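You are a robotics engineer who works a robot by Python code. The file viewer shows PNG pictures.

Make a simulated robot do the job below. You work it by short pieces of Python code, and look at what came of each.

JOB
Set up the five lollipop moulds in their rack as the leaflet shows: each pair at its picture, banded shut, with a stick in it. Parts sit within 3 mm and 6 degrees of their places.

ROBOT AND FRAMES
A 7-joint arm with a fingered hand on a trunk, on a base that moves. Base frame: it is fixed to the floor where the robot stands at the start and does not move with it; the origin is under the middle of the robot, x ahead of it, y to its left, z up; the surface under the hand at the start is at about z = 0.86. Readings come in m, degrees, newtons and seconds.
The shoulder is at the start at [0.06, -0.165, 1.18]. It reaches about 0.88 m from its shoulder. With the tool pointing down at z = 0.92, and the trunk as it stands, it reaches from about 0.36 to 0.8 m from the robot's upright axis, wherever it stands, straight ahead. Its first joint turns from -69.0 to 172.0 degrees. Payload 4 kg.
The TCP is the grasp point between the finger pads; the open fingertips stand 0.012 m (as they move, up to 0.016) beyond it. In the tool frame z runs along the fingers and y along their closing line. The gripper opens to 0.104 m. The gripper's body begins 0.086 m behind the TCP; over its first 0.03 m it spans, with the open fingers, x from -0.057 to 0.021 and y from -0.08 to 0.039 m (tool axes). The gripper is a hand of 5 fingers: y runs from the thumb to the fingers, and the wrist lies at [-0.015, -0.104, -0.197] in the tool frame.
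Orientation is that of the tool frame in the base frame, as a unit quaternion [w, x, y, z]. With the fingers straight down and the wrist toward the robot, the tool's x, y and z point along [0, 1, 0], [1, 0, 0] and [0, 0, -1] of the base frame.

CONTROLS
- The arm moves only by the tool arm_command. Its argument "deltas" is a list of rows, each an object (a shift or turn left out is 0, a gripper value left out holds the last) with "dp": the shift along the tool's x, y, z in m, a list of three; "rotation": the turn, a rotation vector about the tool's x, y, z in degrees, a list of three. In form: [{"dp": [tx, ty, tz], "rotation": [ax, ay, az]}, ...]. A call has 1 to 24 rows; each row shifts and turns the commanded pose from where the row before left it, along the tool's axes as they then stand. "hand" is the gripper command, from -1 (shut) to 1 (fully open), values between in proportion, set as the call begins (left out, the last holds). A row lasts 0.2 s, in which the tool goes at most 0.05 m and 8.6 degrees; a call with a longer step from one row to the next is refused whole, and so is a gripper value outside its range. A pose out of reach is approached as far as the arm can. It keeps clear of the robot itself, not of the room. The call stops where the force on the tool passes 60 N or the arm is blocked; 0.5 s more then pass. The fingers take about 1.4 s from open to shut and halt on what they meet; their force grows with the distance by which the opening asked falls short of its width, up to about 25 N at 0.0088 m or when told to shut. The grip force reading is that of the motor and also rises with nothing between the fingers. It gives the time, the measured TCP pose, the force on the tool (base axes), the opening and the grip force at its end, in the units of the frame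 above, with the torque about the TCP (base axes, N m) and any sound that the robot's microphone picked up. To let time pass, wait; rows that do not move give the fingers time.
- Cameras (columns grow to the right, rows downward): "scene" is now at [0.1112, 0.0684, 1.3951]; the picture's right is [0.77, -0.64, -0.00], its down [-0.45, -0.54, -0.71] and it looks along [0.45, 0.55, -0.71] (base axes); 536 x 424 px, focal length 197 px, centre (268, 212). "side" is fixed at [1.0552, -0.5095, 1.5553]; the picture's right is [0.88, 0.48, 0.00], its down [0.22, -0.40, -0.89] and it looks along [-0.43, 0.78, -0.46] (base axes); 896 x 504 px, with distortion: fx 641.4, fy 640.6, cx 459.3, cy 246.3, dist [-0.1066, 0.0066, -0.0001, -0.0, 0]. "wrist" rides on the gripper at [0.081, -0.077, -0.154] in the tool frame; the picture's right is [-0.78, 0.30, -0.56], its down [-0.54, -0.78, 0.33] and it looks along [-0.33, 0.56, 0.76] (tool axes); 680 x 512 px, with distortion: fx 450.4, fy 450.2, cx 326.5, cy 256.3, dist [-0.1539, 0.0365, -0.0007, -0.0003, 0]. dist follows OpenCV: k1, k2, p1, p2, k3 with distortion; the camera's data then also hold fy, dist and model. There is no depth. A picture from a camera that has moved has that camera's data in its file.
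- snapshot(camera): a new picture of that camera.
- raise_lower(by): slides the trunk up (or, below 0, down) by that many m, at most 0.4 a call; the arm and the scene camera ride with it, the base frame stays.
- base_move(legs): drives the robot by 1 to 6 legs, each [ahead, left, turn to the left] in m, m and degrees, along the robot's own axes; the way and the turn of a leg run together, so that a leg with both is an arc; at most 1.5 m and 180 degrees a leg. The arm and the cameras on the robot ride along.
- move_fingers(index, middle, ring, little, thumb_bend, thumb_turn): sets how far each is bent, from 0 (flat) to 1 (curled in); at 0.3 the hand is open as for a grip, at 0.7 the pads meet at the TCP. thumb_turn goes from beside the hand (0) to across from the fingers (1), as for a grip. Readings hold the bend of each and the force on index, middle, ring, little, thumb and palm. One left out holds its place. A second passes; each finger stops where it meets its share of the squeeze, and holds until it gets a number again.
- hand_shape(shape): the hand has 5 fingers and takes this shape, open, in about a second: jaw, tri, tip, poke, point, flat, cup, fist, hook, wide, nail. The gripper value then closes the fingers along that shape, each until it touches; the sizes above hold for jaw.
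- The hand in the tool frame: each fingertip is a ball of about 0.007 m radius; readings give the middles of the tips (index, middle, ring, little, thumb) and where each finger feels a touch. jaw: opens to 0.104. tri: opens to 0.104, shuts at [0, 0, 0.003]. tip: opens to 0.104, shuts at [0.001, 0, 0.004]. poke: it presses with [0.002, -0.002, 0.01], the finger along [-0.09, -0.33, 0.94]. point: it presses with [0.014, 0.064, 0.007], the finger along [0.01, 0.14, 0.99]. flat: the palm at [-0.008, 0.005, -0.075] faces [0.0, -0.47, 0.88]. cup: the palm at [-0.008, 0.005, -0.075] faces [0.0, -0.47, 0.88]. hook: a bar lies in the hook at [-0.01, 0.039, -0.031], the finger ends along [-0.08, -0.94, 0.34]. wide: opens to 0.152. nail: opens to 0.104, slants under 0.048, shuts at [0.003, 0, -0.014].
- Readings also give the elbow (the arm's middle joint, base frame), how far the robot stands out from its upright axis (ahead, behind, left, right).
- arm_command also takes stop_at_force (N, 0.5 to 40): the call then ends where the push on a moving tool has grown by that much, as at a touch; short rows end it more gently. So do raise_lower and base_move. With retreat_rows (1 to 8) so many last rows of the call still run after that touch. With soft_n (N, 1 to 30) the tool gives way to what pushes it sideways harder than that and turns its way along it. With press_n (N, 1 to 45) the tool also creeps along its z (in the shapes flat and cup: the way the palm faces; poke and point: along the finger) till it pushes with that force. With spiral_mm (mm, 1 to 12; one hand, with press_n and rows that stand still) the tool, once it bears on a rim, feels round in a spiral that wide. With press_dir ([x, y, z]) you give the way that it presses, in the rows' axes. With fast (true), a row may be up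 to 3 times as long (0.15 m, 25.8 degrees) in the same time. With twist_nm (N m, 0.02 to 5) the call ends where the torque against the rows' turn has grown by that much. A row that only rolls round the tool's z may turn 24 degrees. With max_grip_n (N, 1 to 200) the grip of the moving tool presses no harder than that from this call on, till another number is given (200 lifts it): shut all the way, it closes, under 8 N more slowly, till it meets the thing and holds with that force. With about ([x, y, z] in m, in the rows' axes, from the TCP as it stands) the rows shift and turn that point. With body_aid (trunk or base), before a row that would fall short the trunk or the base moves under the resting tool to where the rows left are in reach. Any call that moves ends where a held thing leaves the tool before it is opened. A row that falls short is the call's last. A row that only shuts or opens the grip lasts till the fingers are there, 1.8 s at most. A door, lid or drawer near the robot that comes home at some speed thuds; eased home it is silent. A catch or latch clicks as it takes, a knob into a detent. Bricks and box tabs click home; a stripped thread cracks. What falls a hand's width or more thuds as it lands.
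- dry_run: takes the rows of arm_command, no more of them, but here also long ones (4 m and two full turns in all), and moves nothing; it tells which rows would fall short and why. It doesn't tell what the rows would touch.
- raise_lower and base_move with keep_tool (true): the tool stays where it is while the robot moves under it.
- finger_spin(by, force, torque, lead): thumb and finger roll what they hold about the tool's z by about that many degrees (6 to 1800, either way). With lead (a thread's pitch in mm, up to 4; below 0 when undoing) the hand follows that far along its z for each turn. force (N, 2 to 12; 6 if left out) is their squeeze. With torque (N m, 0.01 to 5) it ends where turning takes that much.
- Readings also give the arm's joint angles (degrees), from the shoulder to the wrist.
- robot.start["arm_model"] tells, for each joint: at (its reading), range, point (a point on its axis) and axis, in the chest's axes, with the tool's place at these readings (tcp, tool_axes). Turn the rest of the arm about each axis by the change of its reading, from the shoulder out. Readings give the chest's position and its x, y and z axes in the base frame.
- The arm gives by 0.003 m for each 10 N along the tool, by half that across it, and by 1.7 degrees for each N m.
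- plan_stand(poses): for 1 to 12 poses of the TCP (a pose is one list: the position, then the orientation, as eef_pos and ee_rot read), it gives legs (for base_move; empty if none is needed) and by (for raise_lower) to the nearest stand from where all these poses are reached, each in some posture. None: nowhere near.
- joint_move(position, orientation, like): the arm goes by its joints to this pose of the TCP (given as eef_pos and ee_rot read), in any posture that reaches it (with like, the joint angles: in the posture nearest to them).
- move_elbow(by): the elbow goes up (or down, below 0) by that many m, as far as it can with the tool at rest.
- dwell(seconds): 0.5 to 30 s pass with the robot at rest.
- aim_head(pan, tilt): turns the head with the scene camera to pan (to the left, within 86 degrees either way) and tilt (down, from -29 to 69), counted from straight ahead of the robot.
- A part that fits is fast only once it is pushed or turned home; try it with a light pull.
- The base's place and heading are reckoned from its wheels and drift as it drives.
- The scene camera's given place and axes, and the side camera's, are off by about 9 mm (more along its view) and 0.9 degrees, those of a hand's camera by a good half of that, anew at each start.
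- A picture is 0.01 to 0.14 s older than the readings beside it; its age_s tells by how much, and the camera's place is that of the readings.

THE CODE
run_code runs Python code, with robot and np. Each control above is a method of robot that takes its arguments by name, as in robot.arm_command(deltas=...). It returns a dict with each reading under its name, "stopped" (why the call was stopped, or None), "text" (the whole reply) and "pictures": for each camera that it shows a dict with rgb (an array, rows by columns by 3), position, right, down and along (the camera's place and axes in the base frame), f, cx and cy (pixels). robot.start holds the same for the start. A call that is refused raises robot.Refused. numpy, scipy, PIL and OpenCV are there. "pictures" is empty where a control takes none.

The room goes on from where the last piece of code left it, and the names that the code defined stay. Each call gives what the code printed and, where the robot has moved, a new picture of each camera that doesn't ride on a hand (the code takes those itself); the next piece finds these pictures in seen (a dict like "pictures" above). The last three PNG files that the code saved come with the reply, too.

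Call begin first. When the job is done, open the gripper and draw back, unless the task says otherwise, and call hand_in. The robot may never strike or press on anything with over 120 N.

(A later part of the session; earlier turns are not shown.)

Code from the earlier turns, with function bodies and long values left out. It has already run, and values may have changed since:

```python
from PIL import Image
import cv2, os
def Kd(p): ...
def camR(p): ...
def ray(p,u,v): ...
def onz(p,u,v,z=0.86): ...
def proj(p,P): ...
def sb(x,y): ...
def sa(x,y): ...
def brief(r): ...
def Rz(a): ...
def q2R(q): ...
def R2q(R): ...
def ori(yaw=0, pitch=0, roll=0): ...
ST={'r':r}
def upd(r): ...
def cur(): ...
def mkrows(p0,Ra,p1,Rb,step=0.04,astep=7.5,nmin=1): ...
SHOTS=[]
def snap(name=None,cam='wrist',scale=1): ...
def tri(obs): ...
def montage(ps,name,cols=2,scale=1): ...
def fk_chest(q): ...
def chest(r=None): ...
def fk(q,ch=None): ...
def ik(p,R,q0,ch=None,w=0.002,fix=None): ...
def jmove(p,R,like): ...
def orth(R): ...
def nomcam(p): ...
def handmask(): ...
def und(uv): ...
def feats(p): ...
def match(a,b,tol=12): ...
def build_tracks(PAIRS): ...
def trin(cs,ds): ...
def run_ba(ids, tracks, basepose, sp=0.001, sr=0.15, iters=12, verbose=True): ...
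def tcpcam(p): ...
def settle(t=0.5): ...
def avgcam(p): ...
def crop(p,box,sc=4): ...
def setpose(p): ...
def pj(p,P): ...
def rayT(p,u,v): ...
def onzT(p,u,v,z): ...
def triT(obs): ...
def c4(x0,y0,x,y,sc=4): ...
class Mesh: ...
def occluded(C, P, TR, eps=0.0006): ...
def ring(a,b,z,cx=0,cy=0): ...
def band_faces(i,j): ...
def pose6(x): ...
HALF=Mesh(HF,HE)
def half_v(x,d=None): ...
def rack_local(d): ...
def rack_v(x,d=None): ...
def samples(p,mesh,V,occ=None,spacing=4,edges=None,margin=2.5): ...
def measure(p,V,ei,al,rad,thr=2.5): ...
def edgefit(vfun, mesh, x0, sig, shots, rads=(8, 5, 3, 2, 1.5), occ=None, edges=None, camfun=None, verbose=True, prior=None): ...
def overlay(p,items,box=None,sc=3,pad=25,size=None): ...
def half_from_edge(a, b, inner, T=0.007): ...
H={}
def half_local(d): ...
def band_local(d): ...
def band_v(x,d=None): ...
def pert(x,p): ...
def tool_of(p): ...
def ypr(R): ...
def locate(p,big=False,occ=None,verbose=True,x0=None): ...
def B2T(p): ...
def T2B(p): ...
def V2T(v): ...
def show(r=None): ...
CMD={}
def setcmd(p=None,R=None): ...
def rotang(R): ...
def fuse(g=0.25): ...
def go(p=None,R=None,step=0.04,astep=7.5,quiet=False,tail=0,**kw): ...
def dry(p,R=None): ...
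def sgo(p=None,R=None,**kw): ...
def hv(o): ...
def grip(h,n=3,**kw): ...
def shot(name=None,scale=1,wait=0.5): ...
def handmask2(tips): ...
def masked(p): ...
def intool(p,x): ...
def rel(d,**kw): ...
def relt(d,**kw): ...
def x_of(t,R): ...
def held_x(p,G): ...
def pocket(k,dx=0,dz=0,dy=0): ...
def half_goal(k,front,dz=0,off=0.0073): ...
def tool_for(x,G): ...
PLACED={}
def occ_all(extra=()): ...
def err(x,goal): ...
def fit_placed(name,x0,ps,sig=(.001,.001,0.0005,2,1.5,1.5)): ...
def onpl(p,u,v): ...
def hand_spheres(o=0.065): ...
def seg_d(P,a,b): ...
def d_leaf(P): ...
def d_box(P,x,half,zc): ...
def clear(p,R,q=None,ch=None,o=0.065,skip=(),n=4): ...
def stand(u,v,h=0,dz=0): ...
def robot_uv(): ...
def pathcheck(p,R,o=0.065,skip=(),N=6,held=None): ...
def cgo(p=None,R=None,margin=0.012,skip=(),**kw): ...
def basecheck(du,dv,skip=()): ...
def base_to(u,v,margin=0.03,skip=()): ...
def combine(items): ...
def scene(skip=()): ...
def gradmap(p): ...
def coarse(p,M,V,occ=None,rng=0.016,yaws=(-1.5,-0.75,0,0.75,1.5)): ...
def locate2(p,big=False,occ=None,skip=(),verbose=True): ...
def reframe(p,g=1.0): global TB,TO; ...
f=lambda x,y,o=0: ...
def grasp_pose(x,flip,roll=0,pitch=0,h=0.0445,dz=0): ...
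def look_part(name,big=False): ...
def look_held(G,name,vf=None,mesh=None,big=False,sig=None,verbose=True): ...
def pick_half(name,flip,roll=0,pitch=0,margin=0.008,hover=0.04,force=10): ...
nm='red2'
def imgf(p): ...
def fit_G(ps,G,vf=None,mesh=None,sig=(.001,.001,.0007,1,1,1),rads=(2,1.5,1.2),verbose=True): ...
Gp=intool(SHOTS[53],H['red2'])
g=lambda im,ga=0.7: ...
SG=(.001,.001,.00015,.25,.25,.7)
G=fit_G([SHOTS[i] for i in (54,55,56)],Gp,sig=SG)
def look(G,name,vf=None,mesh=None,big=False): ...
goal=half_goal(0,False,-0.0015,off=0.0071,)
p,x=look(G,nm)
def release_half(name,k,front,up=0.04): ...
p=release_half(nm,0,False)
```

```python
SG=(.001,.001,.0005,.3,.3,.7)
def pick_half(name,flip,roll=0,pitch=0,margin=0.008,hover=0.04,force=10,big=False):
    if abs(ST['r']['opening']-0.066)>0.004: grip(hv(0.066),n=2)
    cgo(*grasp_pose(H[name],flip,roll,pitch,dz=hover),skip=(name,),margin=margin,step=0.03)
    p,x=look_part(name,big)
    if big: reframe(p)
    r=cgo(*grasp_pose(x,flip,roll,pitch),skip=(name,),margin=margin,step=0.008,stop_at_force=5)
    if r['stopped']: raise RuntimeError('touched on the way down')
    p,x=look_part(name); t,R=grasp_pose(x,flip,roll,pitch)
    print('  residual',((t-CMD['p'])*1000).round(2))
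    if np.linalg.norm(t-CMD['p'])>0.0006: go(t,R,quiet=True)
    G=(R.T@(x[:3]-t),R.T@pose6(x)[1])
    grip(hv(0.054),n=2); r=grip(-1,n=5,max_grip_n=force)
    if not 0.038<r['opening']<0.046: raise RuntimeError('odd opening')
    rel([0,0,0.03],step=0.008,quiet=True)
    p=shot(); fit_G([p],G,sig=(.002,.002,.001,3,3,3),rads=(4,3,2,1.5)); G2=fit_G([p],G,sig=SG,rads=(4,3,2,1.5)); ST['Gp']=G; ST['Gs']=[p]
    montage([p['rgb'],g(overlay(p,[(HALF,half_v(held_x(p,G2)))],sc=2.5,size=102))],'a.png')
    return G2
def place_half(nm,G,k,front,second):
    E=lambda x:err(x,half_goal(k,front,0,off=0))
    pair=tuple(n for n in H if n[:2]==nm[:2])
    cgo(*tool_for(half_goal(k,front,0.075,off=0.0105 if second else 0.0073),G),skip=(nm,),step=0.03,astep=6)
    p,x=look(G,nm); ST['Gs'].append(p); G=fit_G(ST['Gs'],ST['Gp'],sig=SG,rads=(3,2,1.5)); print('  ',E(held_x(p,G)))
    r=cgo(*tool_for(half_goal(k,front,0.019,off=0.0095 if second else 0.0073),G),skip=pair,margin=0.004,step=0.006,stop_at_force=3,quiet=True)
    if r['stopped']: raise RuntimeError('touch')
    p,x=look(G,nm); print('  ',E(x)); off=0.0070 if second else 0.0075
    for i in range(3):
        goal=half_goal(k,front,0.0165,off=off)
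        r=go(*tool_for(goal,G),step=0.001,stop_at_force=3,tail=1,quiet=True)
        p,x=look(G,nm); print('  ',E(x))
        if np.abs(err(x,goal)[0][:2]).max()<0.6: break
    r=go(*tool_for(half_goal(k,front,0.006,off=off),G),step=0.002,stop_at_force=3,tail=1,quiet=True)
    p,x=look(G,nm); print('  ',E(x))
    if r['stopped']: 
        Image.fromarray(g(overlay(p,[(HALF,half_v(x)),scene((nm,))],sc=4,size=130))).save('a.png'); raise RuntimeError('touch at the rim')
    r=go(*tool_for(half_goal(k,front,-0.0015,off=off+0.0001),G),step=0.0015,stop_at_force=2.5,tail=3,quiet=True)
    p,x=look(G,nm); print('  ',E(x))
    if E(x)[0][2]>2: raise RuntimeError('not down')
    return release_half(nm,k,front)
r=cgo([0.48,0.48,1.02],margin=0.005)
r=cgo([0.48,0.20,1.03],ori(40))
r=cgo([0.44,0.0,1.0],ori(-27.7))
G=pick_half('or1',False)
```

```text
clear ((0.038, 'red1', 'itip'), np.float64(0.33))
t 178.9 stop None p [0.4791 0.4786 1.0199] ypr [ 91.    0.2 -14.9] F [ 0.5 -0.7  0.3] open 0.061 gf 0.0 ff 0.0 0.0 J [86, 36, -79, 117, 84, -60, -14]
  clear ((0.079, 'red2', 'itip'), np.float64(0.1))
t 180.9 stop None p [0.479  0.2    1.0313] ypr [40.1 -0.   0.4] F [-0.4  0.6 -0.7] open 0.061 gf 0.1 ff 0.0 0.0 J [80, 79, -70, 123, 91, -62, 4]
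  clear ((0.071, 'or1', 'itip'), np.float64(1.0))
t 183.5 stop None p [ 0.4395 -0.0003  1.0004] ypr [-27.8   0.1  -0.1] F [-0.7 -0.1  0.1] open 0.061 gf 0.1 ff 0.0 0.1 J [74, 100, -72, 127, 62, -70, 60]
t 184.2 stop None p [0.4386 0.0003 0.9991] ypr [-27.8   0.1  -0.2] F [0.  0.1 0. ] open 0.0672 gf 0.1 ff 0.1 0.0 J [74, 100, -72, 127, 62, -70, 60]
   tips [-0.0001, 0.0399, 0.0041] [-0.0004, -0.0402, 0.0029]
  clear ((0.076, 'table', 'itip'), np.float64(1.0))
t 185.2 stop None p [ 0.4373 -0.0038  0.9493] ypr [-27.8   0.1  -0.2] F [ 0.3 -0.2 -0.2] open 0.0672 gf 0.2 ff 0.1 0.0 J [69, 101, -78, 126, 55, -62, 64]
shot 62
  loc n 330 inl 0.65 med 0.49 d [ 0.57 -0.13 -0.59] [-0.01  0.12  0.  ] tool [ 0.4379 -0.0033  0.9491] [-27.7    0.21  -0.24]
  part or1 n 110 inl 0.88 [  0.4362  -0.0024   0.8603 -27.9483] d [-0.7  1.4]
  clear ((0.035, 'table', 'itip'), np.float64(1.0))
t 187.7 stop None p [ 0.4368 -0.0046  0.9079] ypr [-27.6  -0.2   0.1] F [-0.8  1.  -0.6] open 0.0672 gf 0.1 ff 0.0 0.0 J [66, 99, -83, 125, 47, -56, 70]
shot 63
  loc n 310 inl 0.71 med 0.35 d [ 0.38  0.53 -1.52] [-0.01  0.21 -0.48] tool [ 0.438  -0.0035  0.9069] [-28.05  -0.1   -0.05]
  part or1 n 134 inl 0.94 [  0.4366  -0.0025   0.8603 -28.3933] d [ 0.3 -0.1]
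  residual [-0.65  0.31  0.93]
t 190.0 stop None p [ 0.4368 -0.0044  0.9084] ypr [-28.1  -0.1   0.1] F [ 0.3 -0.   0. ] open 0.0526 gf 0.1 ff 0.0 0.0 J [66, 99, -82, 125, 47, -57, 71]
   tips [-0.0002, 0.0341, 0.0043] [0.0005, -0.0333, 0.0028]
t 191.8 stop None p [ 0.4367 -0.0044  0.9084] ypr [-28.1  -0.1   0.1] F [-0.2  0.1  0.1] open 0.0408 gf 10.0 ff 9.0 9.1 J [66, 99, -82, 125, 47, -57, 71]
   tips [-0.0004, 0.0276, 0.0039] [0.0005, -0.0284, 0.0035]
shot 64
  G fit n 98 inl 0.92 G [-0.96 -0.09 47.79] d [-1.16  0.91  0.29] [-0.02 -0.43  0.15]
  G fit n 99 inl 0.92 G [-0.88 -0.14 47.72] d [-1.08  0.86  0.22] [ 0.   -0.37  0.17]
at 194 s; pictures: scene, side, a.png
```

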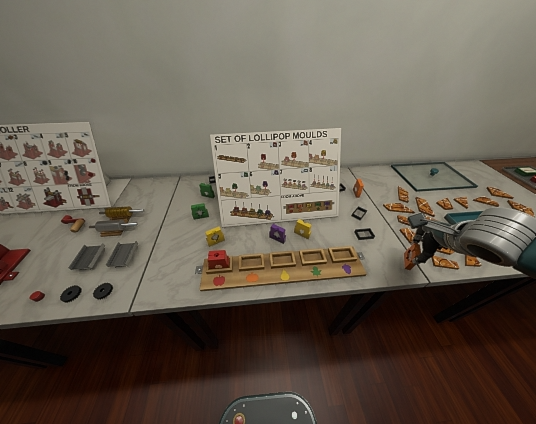

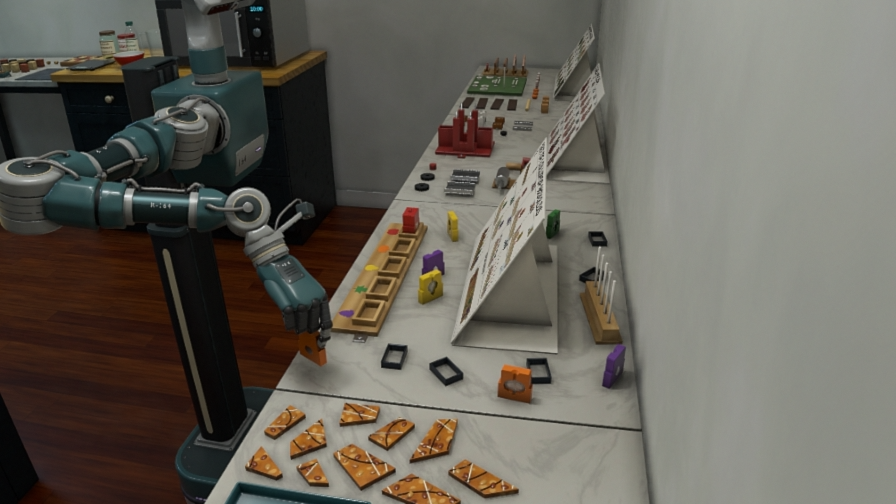

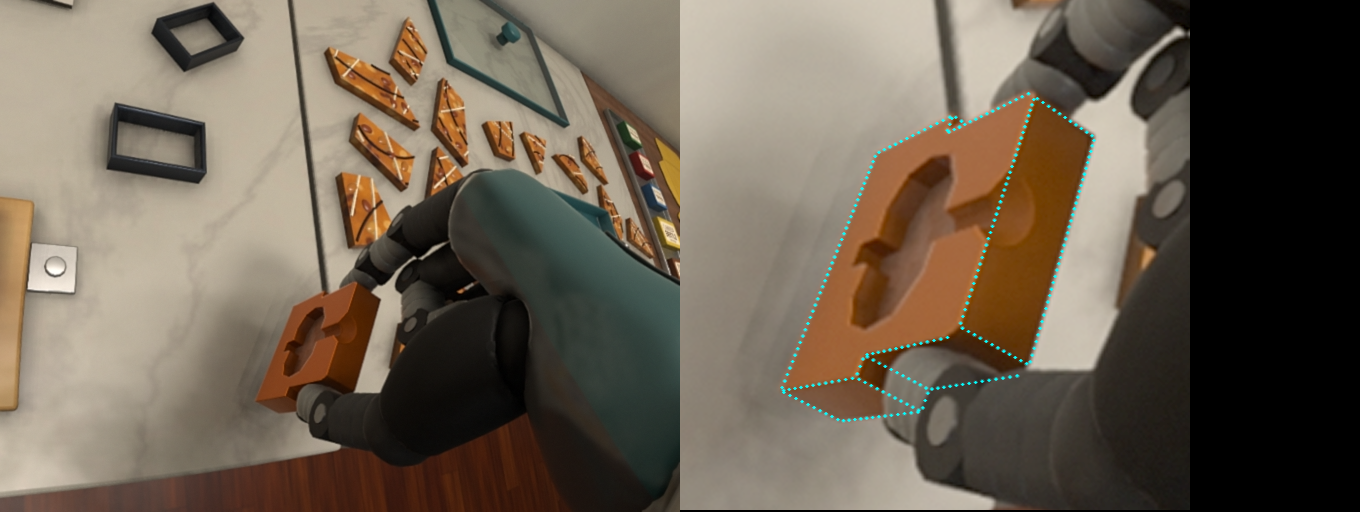

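```python
def release_half(name,k,front,up=0.04):
    grip(hv(0.047),n=2); grip(hv(0.060),n=2)
    PLACED[name]=half_goal(k,front); pair=tuple(n for n in PLACED if n[:2]==name[:2])
    rel([0,0,up],step=0.008,quiet=True)
    p=shot(); locate2(p,skip=pair,occ=np.concatenate([half_v(PLACED[n])[HALF.tri] for n in pair])); setcmd(*tool_of(p))
    for n in pair:
        M,V=scene((n,)); x,info=edgefit(lambda x:half_v(x),HALF,PLACED[n],(.0007,.0007,0.0004,1,.7,.7),[p],rads=(3,2,1.5,1.2),occ=V[M.tri],verbose=False); PLACED[n]=x
        fr=np.cos(np.radians(x[3]+90))>0
        print('  placed',n,'n',info['n'],'inl %.2f'%info['inl'],err(x,half_goal(k,fr,off=0)))
    c=pj(p,pocket(k,dz=0.03))[0].astype(int); box=(c[0]-110,c[1]-110,c[0]+110,c[1]+110)
    montage([g(overlay(p,[],box=box,sc=3)),g(overlay(p,[scene()],box=box,sc=3))],'a.png'); return p
nm='or1'
r=cgo([0.44,0.0,1.01],skip=(nm,),step=0.02)
r=cgo([0.48,0.25,1.02],ori(45),skip=(nm,),step=0.03,astep=6)
p=place_half(nm,G,1,False,False)
```

```text
clear ((0.09, 'table', 'itip'), np.float64(0.33))
t 194.8 stop None p [ 0.4392 -0.0018  1.0114] ypr [-28.1  -0.1   0.1] F [ 0.8 -0.6 -2.1] open 0.0408 gf 9.7 ff 9.3 9.4 J [74, 101, -70, 127, 64, -71, 59]
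  clear ((0.107, 'yel1', 'itip'), np.float64(0.89))
t 198.1 stop None p [0.4781 0.2488 1.0222] ypr [45.3 -0.5 -0.2] F [-0.1 -0.5 -1.3] open 0.0413 gf 10.1 ff 9.1 9.2 J [78, 73, -69, 125, 88, -62, 7]
  clear ((0.062, 'red1', 'itip'), np.float64(1.0))
t 200.2 stop None p [0.4822 0.4334 0.9975] ypr [91.2 -0.1  0.1] F [ 0.4 -0.1 -0.7] open 0.0413 gf 10.3 ff 9.1 9.0 J [78, 39, -72, 109, 100, -69, -25]
shot 65
  loc n 928 inl 0.91 med 0.11 d [ 0.    0.39 -0.35] [-0.01  0.02 -0.07] tool [0.4823 0.4344 0.9976] [91.06 -0.03  0.15]
  G fit n 195 inl 0.79 G [-0.88 -0.3  47.51] d [-1.08  0.7   0.01] [ 0.1  -0.45  0.31]
   (array([ 4.94, -0.75, 77.88]), array([-0.07, -0.3 , -0.11]))
shot 66
  loc n 726 inl 0.90 med 0.17 d [ 1.55 -0.18 -0.39] [-0.01 -0.02 -0.11] tool [0.4856 0.4357 0.9383] [91.05 -0.08  0.18]
   (array([ 8.33,  0.56, 18.57]), array([-0.01, -0.28, -0.12]))
shot 67
  loc n 640 inl 0.90 med 0.16 d [ 0.56  0.03 -0.4 ] [ 0.03  0.06 -0.04] tool [0.4851 0.435  0.9363] [91.53 -0.22  0.69]
   (array([ 7.38, -0.04, 16.53]), array([0.12, 0.24, 0.37]))
shot 68
  loc n 642 inl 0.90 med 0.13 d [ 1.46 -0.45 -0.69] [ 0.03  0.08 -0.06] tool [0.4851 0.4353 0.9255] [91.03 -0.32  0.77]
   (array([7.27, 0.38, 5.73]), array([ 0.22,  0.32, -0.14]))
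t 209.9 stop stopped in row 7: the force on the tool changed by as much as was asked; the commanded pose now lies on the row's line, as far along as the tool got p [0.4855 0.4347 0.9199] ypr [91.2 -0.2  0.3] F [-0.3 -0.4  2. ] open 0.0409 gf 9.8 ff 9.4 9.9 J [70, 39, -75, 107, 93, -63, -30]
shot 69
  loc n 647 inl 0.89 med 0.13 d [ 0.09  0.51 -0.54] [ 0.07  0.1  -0.13] tool [0.4854 0.4355 0.9204] [91.02 -0.28  0.35]
   (array([7.9 , 0.52, 0.68]), array([ 0.19, -0.11, -0.15]))
t 211.5 stop None p [0.4856 0.4348 0.9195] ypr [91.2 -0.3  0.3] F [-0.1  0.1  0.1] open 0.0454 gf 0.0 ff 0.1 0.1 J [70, 39, -75, 107, 93, -63, -30]
   tips [-0.001, 0.0298, 0.0043] [-0.0009, -0.0311, 0.0035]
t 212.8 stop None p [0.4856 0.4347 0.9195] ypr [91.2 -0.3  0.3] F [ 0.2 -0.  -0. ] open 0.0591 gf 0.0 ff 0.1 0.0 J [70, 39, -75, 107, 93, -63, -30]
   tips [0.0001, 0.0363, 0.0042] [-0.0002, -0.038, 0.0033]
shot 70
  loc n 708 inl 0.86 med 0.18 d [-0.22 -0.43 -0.71] [ 0.    0.   -0.09] tool [0.4856 0.4353 0.9606] [91.06 -0.32  0.26]
  placed or1 n 108 inl 0.93 (array([7.56, 0.14, 0.24]), array([-0.51,  0.06,  0.24]))
at 215 s; pictures: scene, side, a.png
```

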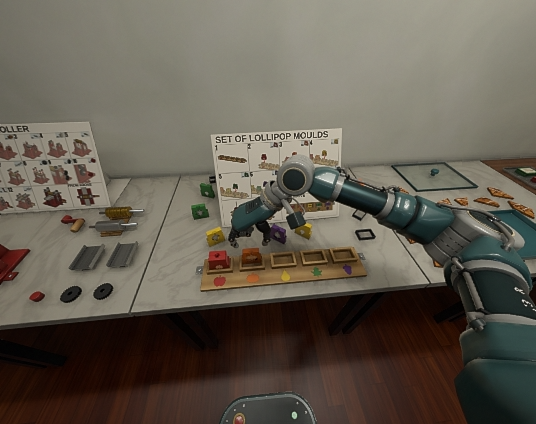

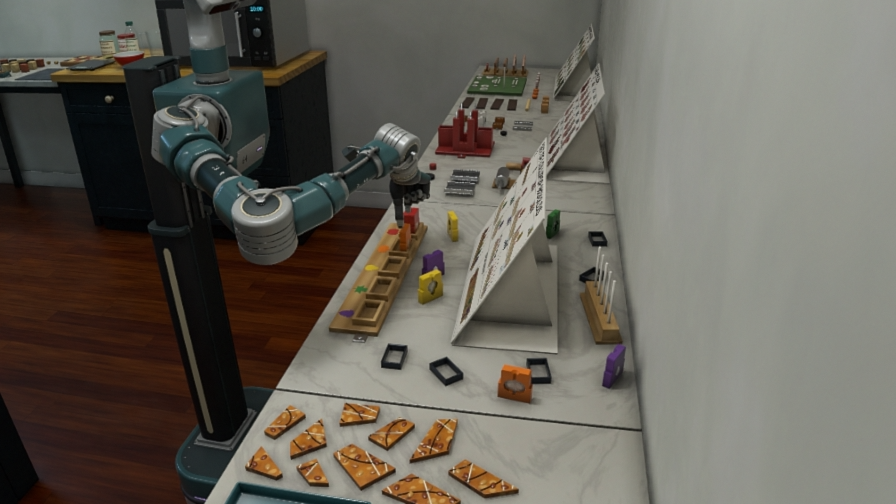

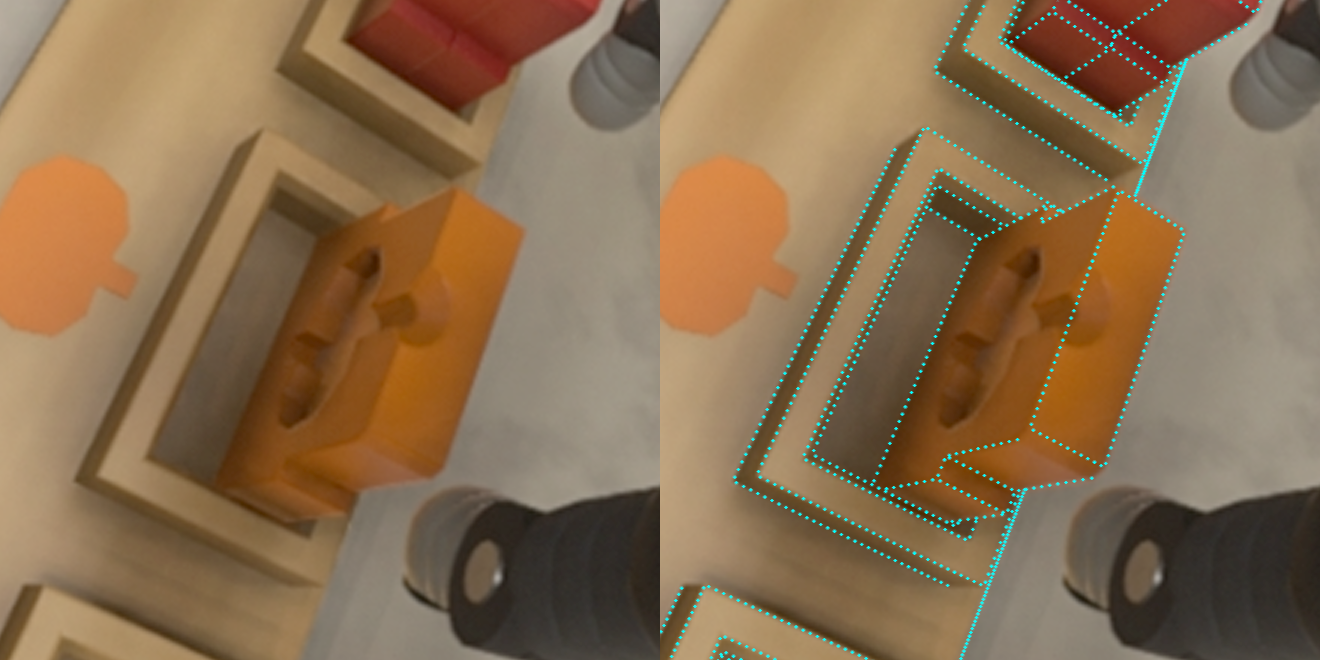

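```python
r=cgo([0.48,0.40,1.02],margin=0.005)
r=cgo([0.50,0.20,1.03],ori(40))
r=cgo([0.60,0.02,1.02],ori(-8))
r=base_to(0.10,0.39)
p=shot(); locate2(p,big=True); reframe(p)
r=cgo([0.77,-0.02,0.99],ori(-8))
nm='or2'
G=pick_half(nm,True)
```

```text
clear ((0.038, 'or1', 'itip'), np.float64(0.33))
t 215.9 stop None p [0.4794 0.3996 1.0202] ypr [91.2 -0.3  0.2] F [-0.2  0.4  0.3] open 0.0591 gf 0.1 ff 0.0 0.1 J [78, 44, -68, 110, 103, -73, -28]
  clear ((0.079, 'or1', 'itip'), np.float64(0.14))
t 217.8 stop None p [0.5003 0.199  1.0308] ypr [40.2 -0.1  0.3] F [-0.3 -0.1  0.7] open 0.0592 gf 0.1 ff 0.0 0.0 J [75, 76, -64, 119, 91, -65, 2]
  clear ((0.11, 'yel1', 'itip'), np.float64(0.14))
t 219.7 stop None p [0.5989 0.0192 1.021 ] ypr [-8.1 -0.1 -0.2] F [ 0.2 -0.1 -0.2] open 0.0592 gf 0.0 ff 0.0 0.0 J [75, 75, -65, 97, 68, -68, 31]
  base clear (0.098, 'or2', 'itip')
t 222.2 stop None p [ 0.6724 -0.0082  1.0207] ypr [-8.   0.2 -0.1] F [ 0.2 -0.1 -0. ] open 0.0592 gf 0.1 ff 0.1 0.1 J [74, 74, -65, 97, 69, -68, 31]
  robot [ 0.0983  0.3943 -0.2932]
shot 71
  loc n 571 inl 0.68 med 0.33 d [-1.69  0.92  1.17] [ 0.2  -0.    0.07] tool [ 0.6705 -0.0073  1.0216] [-7.94  0.13  0.04]
  clear ((0.06, 'or2', 'itip'), np.float64(1.0))
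t 223.8 stop None p [ 0.7696 -0.0213  0.9887] ypr [-8.   0.3  0. ] F [ 0.8 -0.4  1. ] open 0.0592 gf 0.0 ff 0.0 0.0 J [75, 58, -65, 71, 66, -65, 20]
t 224.5 stop None p [ 0.7697 -0.0218  0.9883] ypr [-8.   0.1 -0.1] F [ 0.2  0.  -0.5] open 0.0643 gf 0.1 ff 0.0 0.0 J [75, 58, -65, 71, 66, -64, 20]
   tips [0.0003, 0.0391, 0.0038] [0.0009, -0.0404, 0.0027]
  clear ((0.043, 'leaf', 'cam'), np.float64(1.0))
t 225.4 stop None p [ 0.7785 -0.0053  0.945 ] ypr [-8.   0.1 -0.1] F [0.7 1.  0.2] open 0.0643 gf 0.1 ff 0.0 0.1 J [72, 56, -67, 70, 64, -59, 23]
shot 72
  loc n 281 inl 0.81 med 0.33 d [0.51 0.39 0.49] [ 0.04 -0.05  0.07] tool [ 0.7783 -0.0047  0.9459] [-7.93 -0.02 -0.04]
  part or2 n 112 inl 0.72 [  0.7767  -0.0055   0.8603 172.2692] d [-1.3 -0.5]
  clear ((0.027, 'leaf', 'cam'), np.float64(1.0))
t 228.0 stop None p [ 0.7781 -0.006   0.907 ] ypr [-8.   0.1 -0.1] F [-0.4 -0.1  0.3] open 0.0643 gf 0.0 ff 0.0 0.1 J [68, 55, -68, 69, 63, -55, 23]
shot 73
  loc n 281 inl 0.69 med 0.23 d [-0.88  0.08  1.87] [ 0.01 -0.17  0.14] tool [ 0.7771 -0.0058  0.9097] [-7.9  -0.12 -0.07]
  part or2 n 125 inl 0.85 [  0.7753  -0.0062   0.8603 172.5107] d [-1.4 -0.7]
  residual [-0.82 -0.67 -1.91]
t 230.2 stop None p [ 0.7781 -0.0079  0.9072] ypr [-7.5  0.2  0. ] F [ 0.2 -0.1  0. ] open 0.0531 gf 0.0 ff 0.0 0.0 J [68, 55, -67, 69, 64, -55, 22]
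   tips [0.0008, 0.0331, 0.0036] [-0.0003, -0.0346, 0.003]
t 232.0 stop None p [ 0.7781 -0.0079  0.9069] ypr [-7.5  0.2  0. ] F [-0.1  0.1  0. ] open 0.0413 gf 10.3 ff 9.6 9.7 J [68, 55, -67, 69, 64, -55, 22]
   tips [-0.0002, 0.0261, 0.0034] [0.0, -0.0293, 0.0034]
shot 74
  G fit n 98 inl 0.88 G [ 0.   -0.56 46.66] d [-0.2   0.44 -0.84] [-0.66 -0.64 -0.25]
  G fit n 99 inl 0.89 G [-0.23 -0.51 47.37] d [-0.43  0.49 -0.13] [-0.39 -0.44 -0.13]
at 234 s; pictures: scene, side, a.png
```

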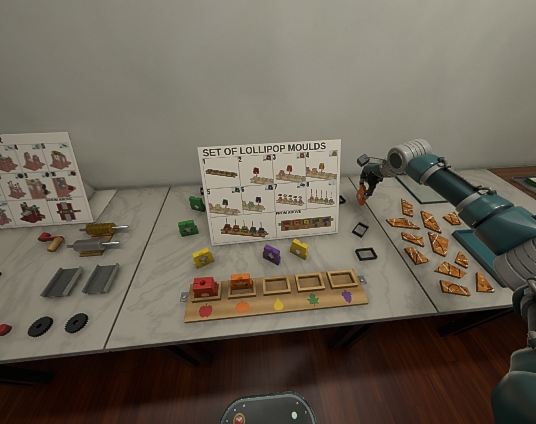

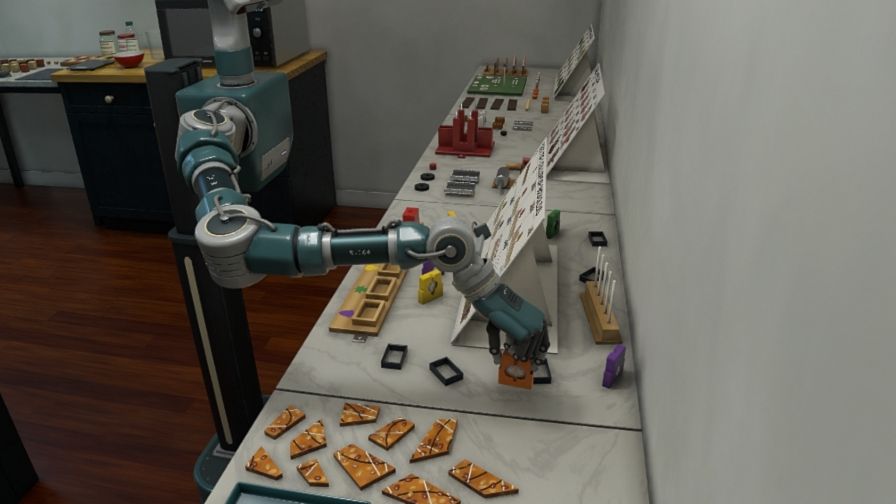

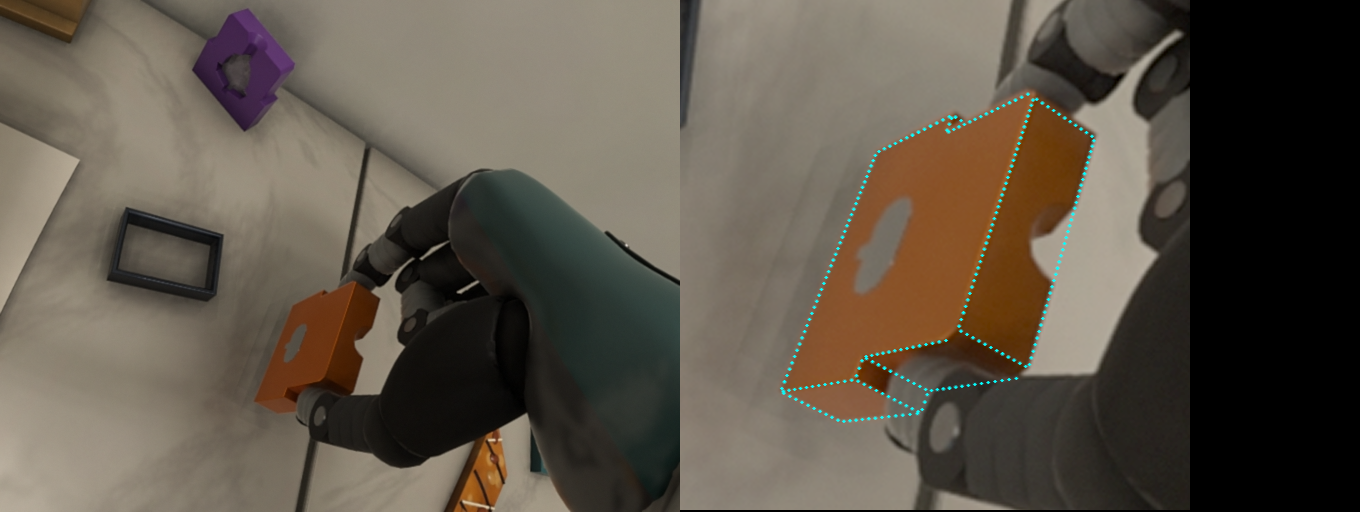

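```python
def locate2(p,big=False,occ=None,skip=(),verbose=True):
    M,V=scene(skip)
    near=tool_of(dict(C=p['C0'],R=p['R0']))[0]; near=near[0]<0.62 and near[1]>0.1
    sig=[.012,.012,.0004,.05,.05,1.0] if big else ([.001,.001,.0006,.08,.08,.15] if near else [.0006,.0006,.0002,.03,.03,.08])
    x0=coarse(p,M,V,occ) if big else np.zeros(6)
    x,info=edgefit(lambda x:V,M,x0,sig,[p],rads=(3,2,1.5,1.2,1.2),camfun=pert,occ=occ,verbose=False,prior=np.zeros(6))
    q=pert(x,p); p['C']=q['C'];p['R']=q['R']; p['loc']=x
    if verbose: print('  loc n',info['n'],'inl %.2f med %.2f'%(info['inl'],info['med']),'d',(x[:3]*1000).round(2),x[3:].round(2),'tool',tool_of(p)[0].round(4),ypr(tool_of(p)[1]).round(2))
    return x,info
r=cgo([0.77,-0.02,1.01],skip=(nm,),step=0.02)
r=cgo([0.58,0.02,1.03],ori(10),skip=(nm,),step=0.03,astep=6)
r=cgo([0.50,0.25,1.03],ori(90),skip=(nm,),step=0.03,astep=6)
p,x=look(G,nm,big=True)
p=place_half(nm,G,1,True,True)
```

```text
clear ((0.057, 'leaf', 'cam'), np.float64(0.33))
t 234.9 stop None p [ 0.7698 -0.0214  1.0086] ypr [-7.5  0.2  0. ] F [ 0.3 -0.2 -1.2] open 0.0402 gf 9.9 ff 9.3 9.4 J [77, 57, -63, 70, 66, -67, 18]
  clear ((0.112, 'leaf', 'cam'), np.float64(0.14))
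t 236.8 stop None p [0.5811 0.02   1.0278] ypr [9.8 0.  0.3] F [ 0.6 -0.1 -0.9] open 0.0402 gf 10.1 ff 9.3 9.4 J [68, 89, -60, 112, 84, -62, 15]
  clear ((0.107, 'yel1', 'itip'), np.float64(0.78))
t 240.2 stop None p [0.5014 0.248  1.0297] ypr [90.1  0.   0. ] F [ 0.1  0.3 -1.5] open 0.0404 gf 9.8 ff 9.6 9.7 J [74, 67, -62, 119, 114, -75, -39]
shot 75
  loc n 1274 inl 0.90 med 0.15 d [ 2.1   1.18 -0.11] [ 0.06  0.1  -0.1 ] tool [0.5034 0.2503 1.03  ] [89.83 -0.02  0.15]
  clear ((0.053, 'or1', 'itip'), np.float64(1.0))
t 242.6 stop None p [0.4668 0.4361 0.9945] ypr [90.4  0.5  0.4] F [-0.5 -0.  -0.8] open 0.0404 gf 10.0 ff 9.7 9.7 J [75, 39, -72, 125, 90, -67, -7]
shot 76
  loc n 805 inl 0.91 med 0.13 d [ 0.25 -0.68 -0.8 ] [0.02 0.   0.08] tool [0.4674 0.4355 0.9942] [90.45  0.15  0.36]
  G fit n 201 inl 0.82 G [-0.04 -0.67 46.94] d [-0.24  0.33 -0.56] [-0.26 -0.49 -0.3 ]
   (array([-10.96,   0.03,  75.11]), array([ 0.12, -0.13, -0.11]))
shot 77
  loc n 560 inl 0.91 med 0.19 d [ 0.4  -0.51 -0.07] [0.05 0.04 0.02] tool [0.4696 0.4354 0.9379] [90.66  0.47  0.57]
   (array([-8.88, -0.4 , 18.76]), array([-0.21,  0.08,  0.1 ]))
shot 78
  loc n 567 inl 0.89 med 0.21 d [-0.93 -0.61  0.5 ] [0.06 0.05 0.05] tool [0.471  0.4354 0.9362] [90.66  0.46  0.56]
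   (array([-7.45, -0.41, 17.11]), array([-0.2 ,  0.08,  0.11]))
shot 79
  loc n 532 inl 0.87 med 0.19 d [-0.47 -0.29  0.28] [ 0.06  0.05 -0.01] tool [0.4719 0.4366 0.9249] [90.67 -0.08  0.54]
   (array([-6.5 ,  1.23,  5.79]), array([0.35, 0.05, 0.12]))
shot 80
  loc n 534 inl 0.84 med 0.25 d [-0.88 -1.14  0.01] [0.05 0.02 0.  ] tool [0.4715 0.4351 0.9181] [90.67  0.23  0.15]
   (array([-6.62, -0.52, -1.01]), array([ 0.04, -0.33,  0.12]))
t 253.2 stop None p [0.4723 0.4364 0.9178] ypr [90.7  0.3  0.1] F [0.3 0.1 0.5] open 0.0455 gf 0.0 ff 0.2 0.1 J [68, 40, -78, 123, 82, -61, -12]
   tips [-0.001, 0.0285, 0.0038] [-0.0008, -0.032, 0.0031]
t 254.5 stop None p [0.4723 0.4366 0.918 ] ypr [90.7  0.3  0.1] F [ 0.  -0.1  0.1] open 0.059 gf 0.0 ff 0.1 0.1 J [68, 40, -78, 123, 82, -61, -12]
   tips [-0.0002, 0.0364, 0.0044] [-0.0004, -0.0379, 0.0028]
shot 81
  loc n 567 inl 0.87 med 0.16 d [-0.49 -1.18  0.44] [0.02 0.04 0.07] tool [0.4715 0.4352 0.9583] [90.68  0.33  0.1 ]
  placed or1 n 56 inl 0.87 (array([7.5 , 0.22, 0.22]), array([-0.2 ,  0.28,  0.08]))
  placed or2 n 83 inl 0.81 (array([-6.9 , -0.58,  0.19]), array([-0.24, -0.1 ,  0.01]))
at 257 s; pictures: scene, side, a.png
```

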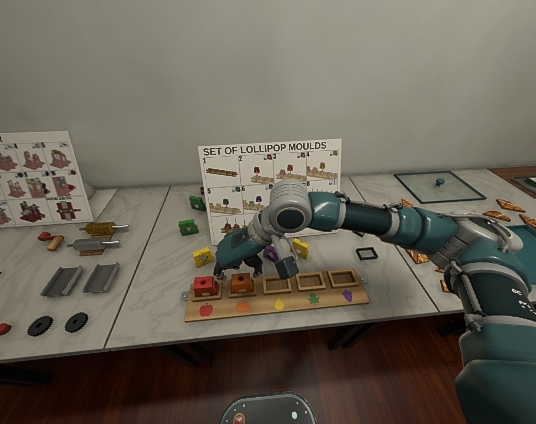

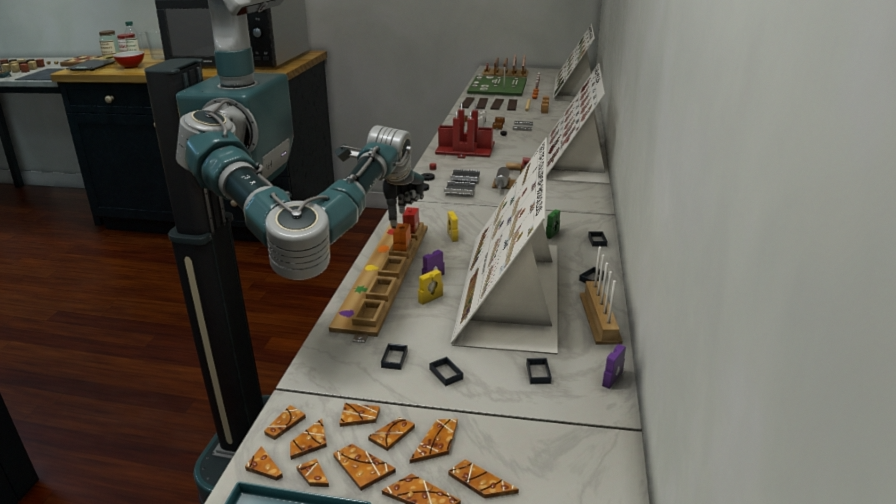

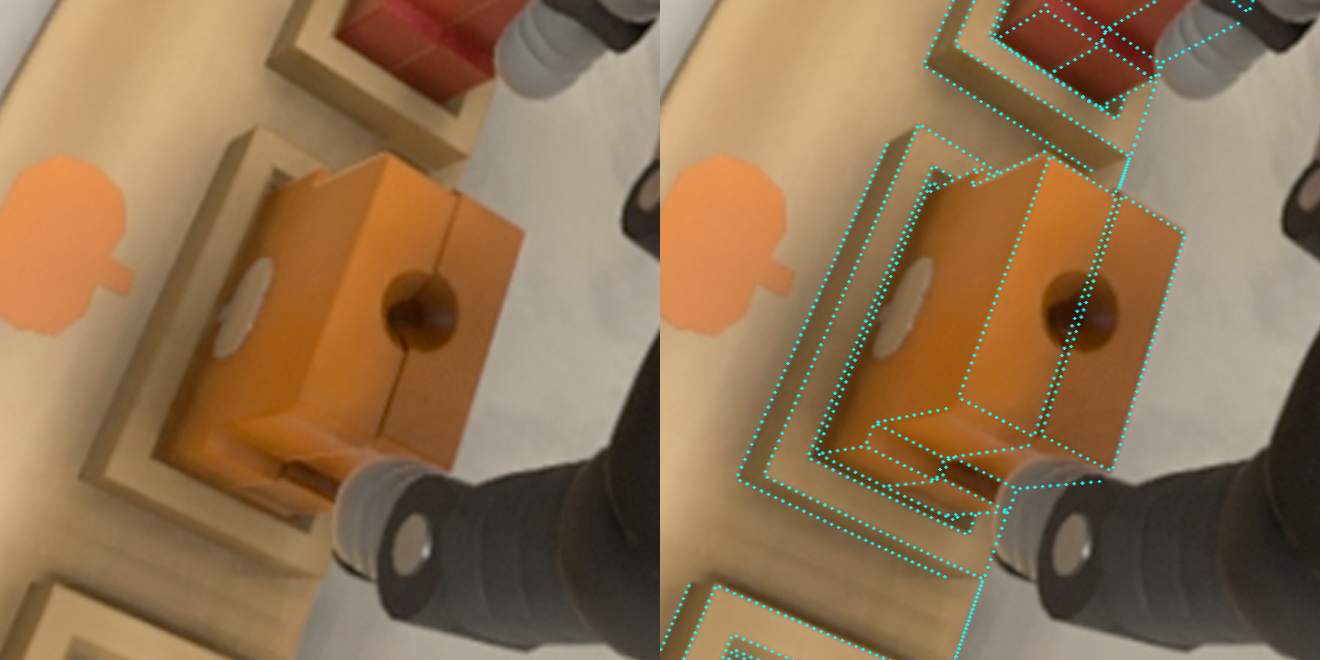

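```python
r=cgo([0.475,0.43,1.0],margin=0.005)
nm='yel2'
r=cgo([0.57,0.54,1.0],ori(114.8))
G=pick_half(nm,False)
r=rel([0,0,0.07],step=0.02,quiet=True)
```

```text
clear ((0.037, 'or1', 'itip'), np.float64(0.5))
t 257.7 stop None p [0.4752 0.4317 1.    ] ypr [90.5  0.5  0.1] F [0.5 0.5 0.6] open 0.059 gf 0.0 ff 0.0 0.1 J [77, 40, -72, 124, 92, -67, -9]
  clear ((0.058, 'red2', 'itip'), np.float64(0.2))
t 259.0 stop None p [0.572  0.5407 0.9999] ypr [114.5   0.1   0.1] F [0.4 0.2 0. ] open 0.0594 gf 0.0 ff 0.0 0.0 J [79, 12, -72, 84, 104, -78, -46]
t 259.8 stop None p [0.5724 0.5408 0.9994] ypr [114.5   0.1   0.3] F [-0.1  0.1 -0.1] open 0.0653 gf 0.0 ff 0.0 0.1 J [79, 12, -72, 84, 104, -78, -46]
   tips [-0.0002, 0.0399, 0.0039] [-0.0003, -0.0407, 0.003]
  clear ((0.066, 'red2', 'itip'), np.float64(1.0))
t 260.7 stop None p [0.5736 0.5489 0.9471] ypr [114.5   0.    0.3] F [-0.2  0.5 -0.5] open 0.0654 gf 0.0 ff 0.1 0.1 J [75, 11, -75, 82, 101, -75, -49]
shot 82
  loc n 543 inl 0.79 med 0.35 d [-0.34 -0.67 -1.03] [ 0.08  0.01 -0.22] tool [0.5731 0.5479 0.9464] [114.25   0.13   0.25]
  part yel2 n 113 inl 0.84 [   0.5732    0.5469    0.8603 -245.4445] d [ 0.3 -0.7]
  clear ((0.035, 'table', 'itip'), np.float64(1.0))
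t 263.1 stop None p [0.574  0.5491 0.9077] ypr [115.1   0.1   0.1] F [-0.9 -0.8 -0.2] open 0.0654 gf 0.1 ff 0.0 0.0 J [71, 11, -76, 80, 99, -73, -52]
shot 83
  loc n 610 inl 0.85 med 0.29 d [-1.19 -0.22 -1.  ] [ 0.1  -0.05  0.  ] tool [0.5725 0.549  0.9077] [115.06  -0.03   0.18]
  part yel2 n 130 inl 0.87 [   0.5728    0.5476    0.8603 -245.2348] d [-0.3  0.6]
  residual [ 0.1  -0.48  0.07]
t 264.8 stop None p [0.5741 0.5491 0.9082] ypr [115.1   0.1   0.3] F [ 0.1  0.  -0.1] open 0.0524 gf 0.1 ff 0.1 0.0 J [71, 11, -76, 80, 99, -73, -52]
   tips [0.0002, 0.0333, 0.0036] [0.0001, -0.0339, 0.0027]
t 266.9 stop None p [0.5741 0.5491 0.9079] ypr [115.1   0.1   0.3] F [-0.1 -0.  -0. ] open 0.0416 gf 10.3 ff 9.8 9.7 J [71, 11, -76, 80, 99, -73, -52]
   tips [0.0002, 0.0273, 0.0043] [0.0006, -0.0281, 0.0026]
shot 84
  G fit n 102 inl 0.83 G [ 0.53 -0.35 46.63] d [ 0.33  0.65 -0.87] [-0.34 -0.38  0.48]
  G fit n 101 inl 0.92 G [ 0.26 -0.14 47.42] d [ 0.06  0.86 -0.08] [-0.15 -0.05  0.33]
at 270 s; pictures: scene, side, a.png
```

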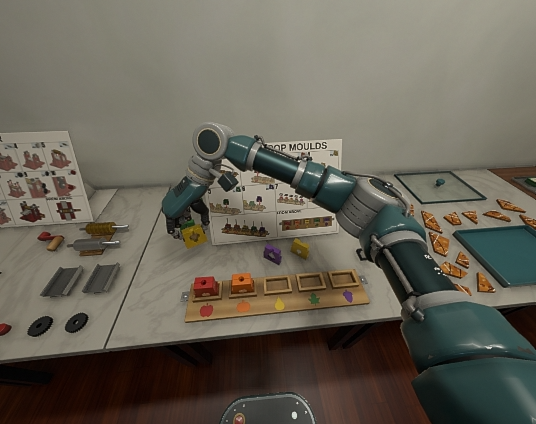

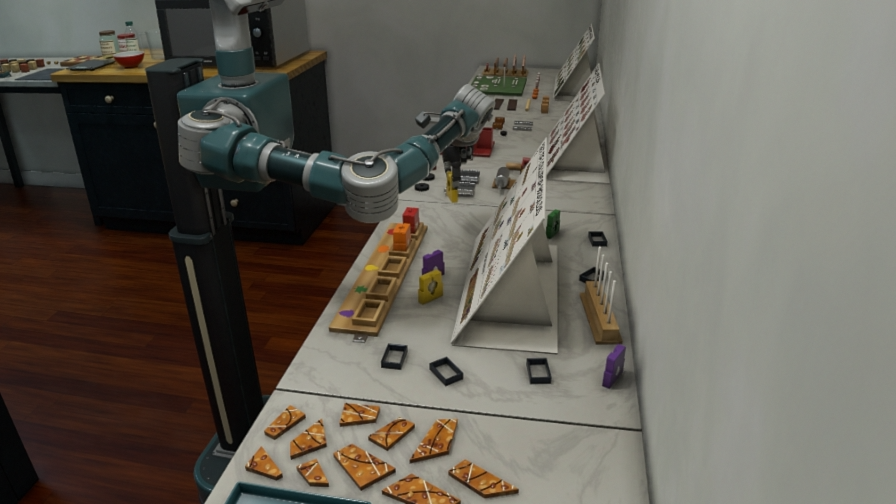

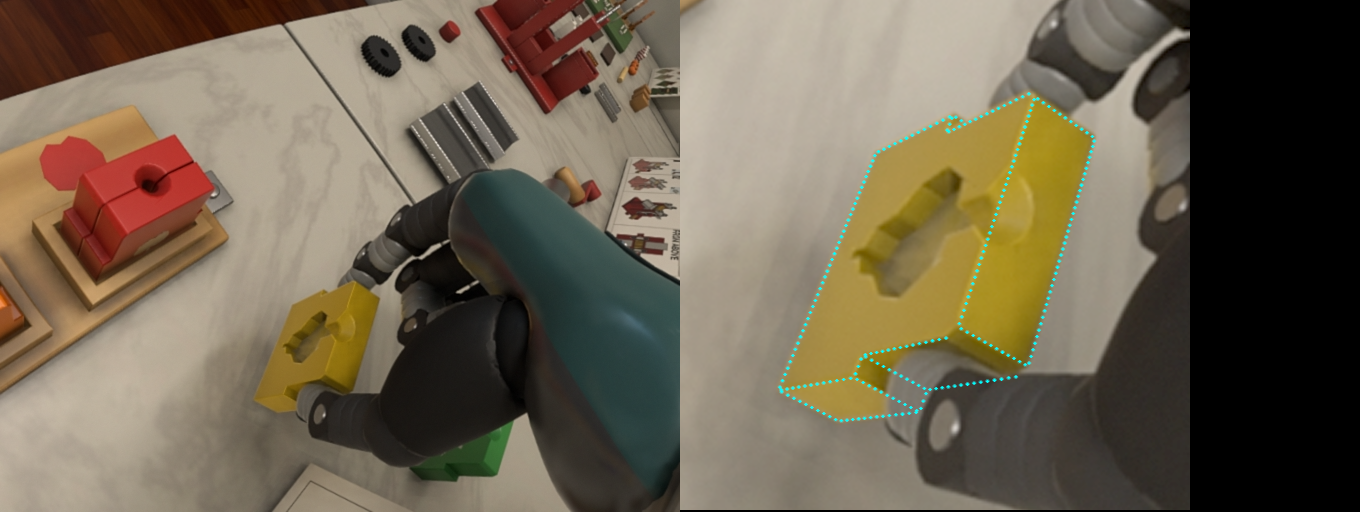

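```python
r=cgo([0.50,0.35,1.01],ori(92),skip=(nm,),step=0.03,astep=6)
p=place_half(nm,G,2,False,False)
os.replace('a.png','b.png')
r=cgo([0.487,0.34,1.0],margin=0.005)
nm='yel1'
r=cgo([0.575,0.26,1.0],ori(51.6))
G=pick_half(nm,True)
r=rel([0,0,0.07],step=0.02,quiet=True)
```

```text
clear ((0.069, 'or1', 'itip'), np.float64(0.88))
t 272.2 stop None p [0.4988 0.3489 1.0104] ypr [91.9 -0.1 -0.1] F [ 0.2  0.8 -0.8] open 0.0416 gf 9.4 ff 9.8 9.8 J [73, 52, -66, 121, 102, -71, -26]
  clear ((0.062, 'or1', 'itip'), np.float64(1.0))
t 272.9 stop None p [0.4862 0.3438 0.9953] ypr [91.4 -0.1  0.1] F [ 0.   0.1 -0.8] open 0.0416 gf 9.8 ff 9.9 10.0 J [71, 54, -66, 124, 101, -69, -25]
shot 85
  loc n 1084 inl 0.87 med 0.16 d [-0.36 -0.48  0.15] [-0.07  0.04  0.03] tool [0.4863 0.3442 0.9956] [91.44 -0.09  0.11]
  G fit n 201 inl 0.88 G [ 0.38 -0.28 47.31] d [ 0.18  0.72 -0.19] [-0.11  0.02  0.33]
   (array([ 6.44, -0.94, 76.1 ]), array([0.2 , 0.13, 0.25]))
shot 86
  loc n 1091 inl 0.89 med 0.14 d [-0.09 -1.11 -0.13] [ 0.07  0.13 -0.01] tool [0.4872 0.3451 0.9379] [91.2  -0.01 -0.05]
   (array([ 7.43, -0.17, 18.39]), array([ 0.11, -0.03,  0.01]))
shot 87
  loc n 1096 inl 0.88 med 0.14 d [-0.51 -1.37 -0.17] [0.09 0.03 0.03] tool [0.4878 0.3458 0.9359] [90.7   0.45  0.09]
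   (array([ 7.93,  0.16, 16.43]), array([-0.34,  0.11, -0.49]))
shot 88
  loc n 1093 inl 0.89 med 0.16 d [-0.35 -1.33 -0.21] [0.05 0.06 0.01] tool [0.4876 0.3451 0.9255] [91.15 -0.03 -0.42]
   (array([ 8.18, -0.15,  6.03]), array([ 0.14, -0.39, -0.04]))
t 282.2 stop stopped in row 7: the force on the tool changed by as much as was asked; the commanded pose now lies on the row's line, as far along as the tool got p [0.4877 0.346  0.9192] ypr [91.2 -0.1  0.1] F [-0.7 -0.3 -1.4] open 0.0416 gf 9.9 ff 9.8 9.8 J [63, 54, -72, 123, 92, -62, -29]
shot 89
  loc n 1097 inl 0.89 med 0.16 d [-0.2  -1.   -0.25] [0.04 0.05 0.04] tool [0.4874 0.345  0.92  ] [91.16 -0.15  0.12]
   (array([ 7.55, -0.1 ,  0.47]), array([ 0.26,  0.14, -0.02]))
t 283.9 stop None p [0.4878 0.346  0.9188] ypr [90.9 -0.   0.1] F [-0.1  0.2  0.2] open 0.0453 gf 0.0 ff 0.3 0.1 J [63, 54, -72, 123, 92, -62, -29]
   tips [-0.0004, 0.03, 0.0039] [0.0, -0.0307, 0.0032]
t 284.9 stop None p [0.4877 0.3461 0.9188] ypr [91.2 -0.1 -0. ] F [-0.  -0.1 -0.1] open 0.0595 gf 0.2 ff 0.0 0.0 J [63, 54, -72, 123, 92, -62, -29]
   tips [-0.0003, 0.0359, 0.0044] [-0.0002, -0.0379, 0.003]
shot 90
  loc n 1048 inl 0.89 med 0.13 d [-0.24 -1.52 -0.7 ] [-0.03  0.04  0.06] tool [0.4875 0.345  0.96  ] [91.15 -0.1   0.1 ]
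  placed yel2 n 103 inl 0.86 (array([ 7.61, -0.02,  0.24]), array([0.44, 0.12, 0.17]))
  clear ((0.038, 'yel2', 'itip'), np.float64(0.5))
t 287.9 stop None p [0.4881 0.3395 0.9999] ypr [91.2 -0.1 -0. ] F [-0.5 -1.   0. ] open 0.0595 gf 0.1 ff 0.0 0.0 J [71, 54, -65, 124, 101, -70, -25]
  clear ((0.061, 'yel2', 'itip'), np.float64(0.25))
t 289.6 stop None p [0.5763 0.2602 1.0004] ypr [51.7 -0.3  0.1] F [ 0.4 -0.4  0.5] open 0.0595 gf 0.1 ff 0.0 0.1 J [72, 64, -66, 120, 85, -64, 2]
t 290.3 stop None p [0.5761 0.2604 1.0003] ypr [51.7 -0.4 -0.1] F [ 0.   0.1 -0. ] open 0.0645 gf 0.1 ff 0.0 0.1 J [72, 64, -66, 120, 85, -64, 2]
   tips [-0.0004, 0.0396, 0.004] [-0.0004, -0.0403, 0.0023]
  clear ((0.053, 'pur1', 'itip'), np.float64(1.0))
t 291.2 stop None p [0.5821 0.2637 0.9471] ypr [51.7 -0.4 -0.1] F [0.1 0.4 0.5] open 0.0646 gf 0.0 ff 0.0 0.1 J [66, 62, -68, 118, 79, -58, 1]
shot 91
  loc n 1118 inl 0.90 med 0.18 d [ 0.26 -0.34  0.09] [0.05 0.07 0.12] tool [0.5821 0.2643 0.9479] [51.75 -0.34 -0.06]
  part yel1 n 113 inl 0.86 [   0.5807    0.2638    0.8603 -128.4361] d [-0.4 -0. ]
  clear ((0.035, 'table', 'itip'), np.float64(1.0))
t 293.6 stop None p [0.5828 0.2645 0.9071] ypr [51.7  0.2  0.1] F [ 0.1 -0.3  1. ] open 0.0646 gf 0.1 ff 0.1 0.0 J [62, 62, -70, 117, 76, -54, 1]
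shot 92
  loc n 1163 inl 0.88 med 0.23 d [-0.61 -0.21  0.06] [0.05 0.01 0.13] tool [0.5816 0.2645 0.9078] [51.75  0.26  0.13]
  part yel1 n 136 inl 0.90 [   0.5809    0.2637    0.8603 -128.5577] d [ 0.2 -0.1]
  residual [ 0.05 -0.21  0.03]
t 295.4 stop None p [0.5828 0.2648 0.9068] ypr [51.7  0.2  0.1] F [ 0.   0.1 -0.1] open 0.0521 gf 0.0 ff 0.0 0.1 J [62, 62, -70, 117, 76, -54, 1]
   tips [-0.0001, 0.033, 0.0032] [0.0, -0.0338, 0.0036]
t 297.4 stop None p [0.5828 0.2647 0.9069] ypr [51.7  0.2  0.1] F [-0.3 -0.1 -0.1] open 0.0398 gf 9.8 ff 8.9 9.0 J [62, 62, -70, 117, 76, -54, 1]
   tips [-0.0003, 0.0276, 0.0042] [-0.0001, -0.0292, 0.0035]
shot 93
  G fit n 94 inl 0.80 G [-0.2  -0.67 47.4 ] d [-0.4   0.33 -0.1 ] [0.27 0.01 0.81]
  G fit n 93 inl 0.81 G [-0.23 -0.54 47.44] d [-0.43  0.46 -0.06] [0.12 0.   0.72]
at 300 s; pictures: scene, side, b.png, a.png
```

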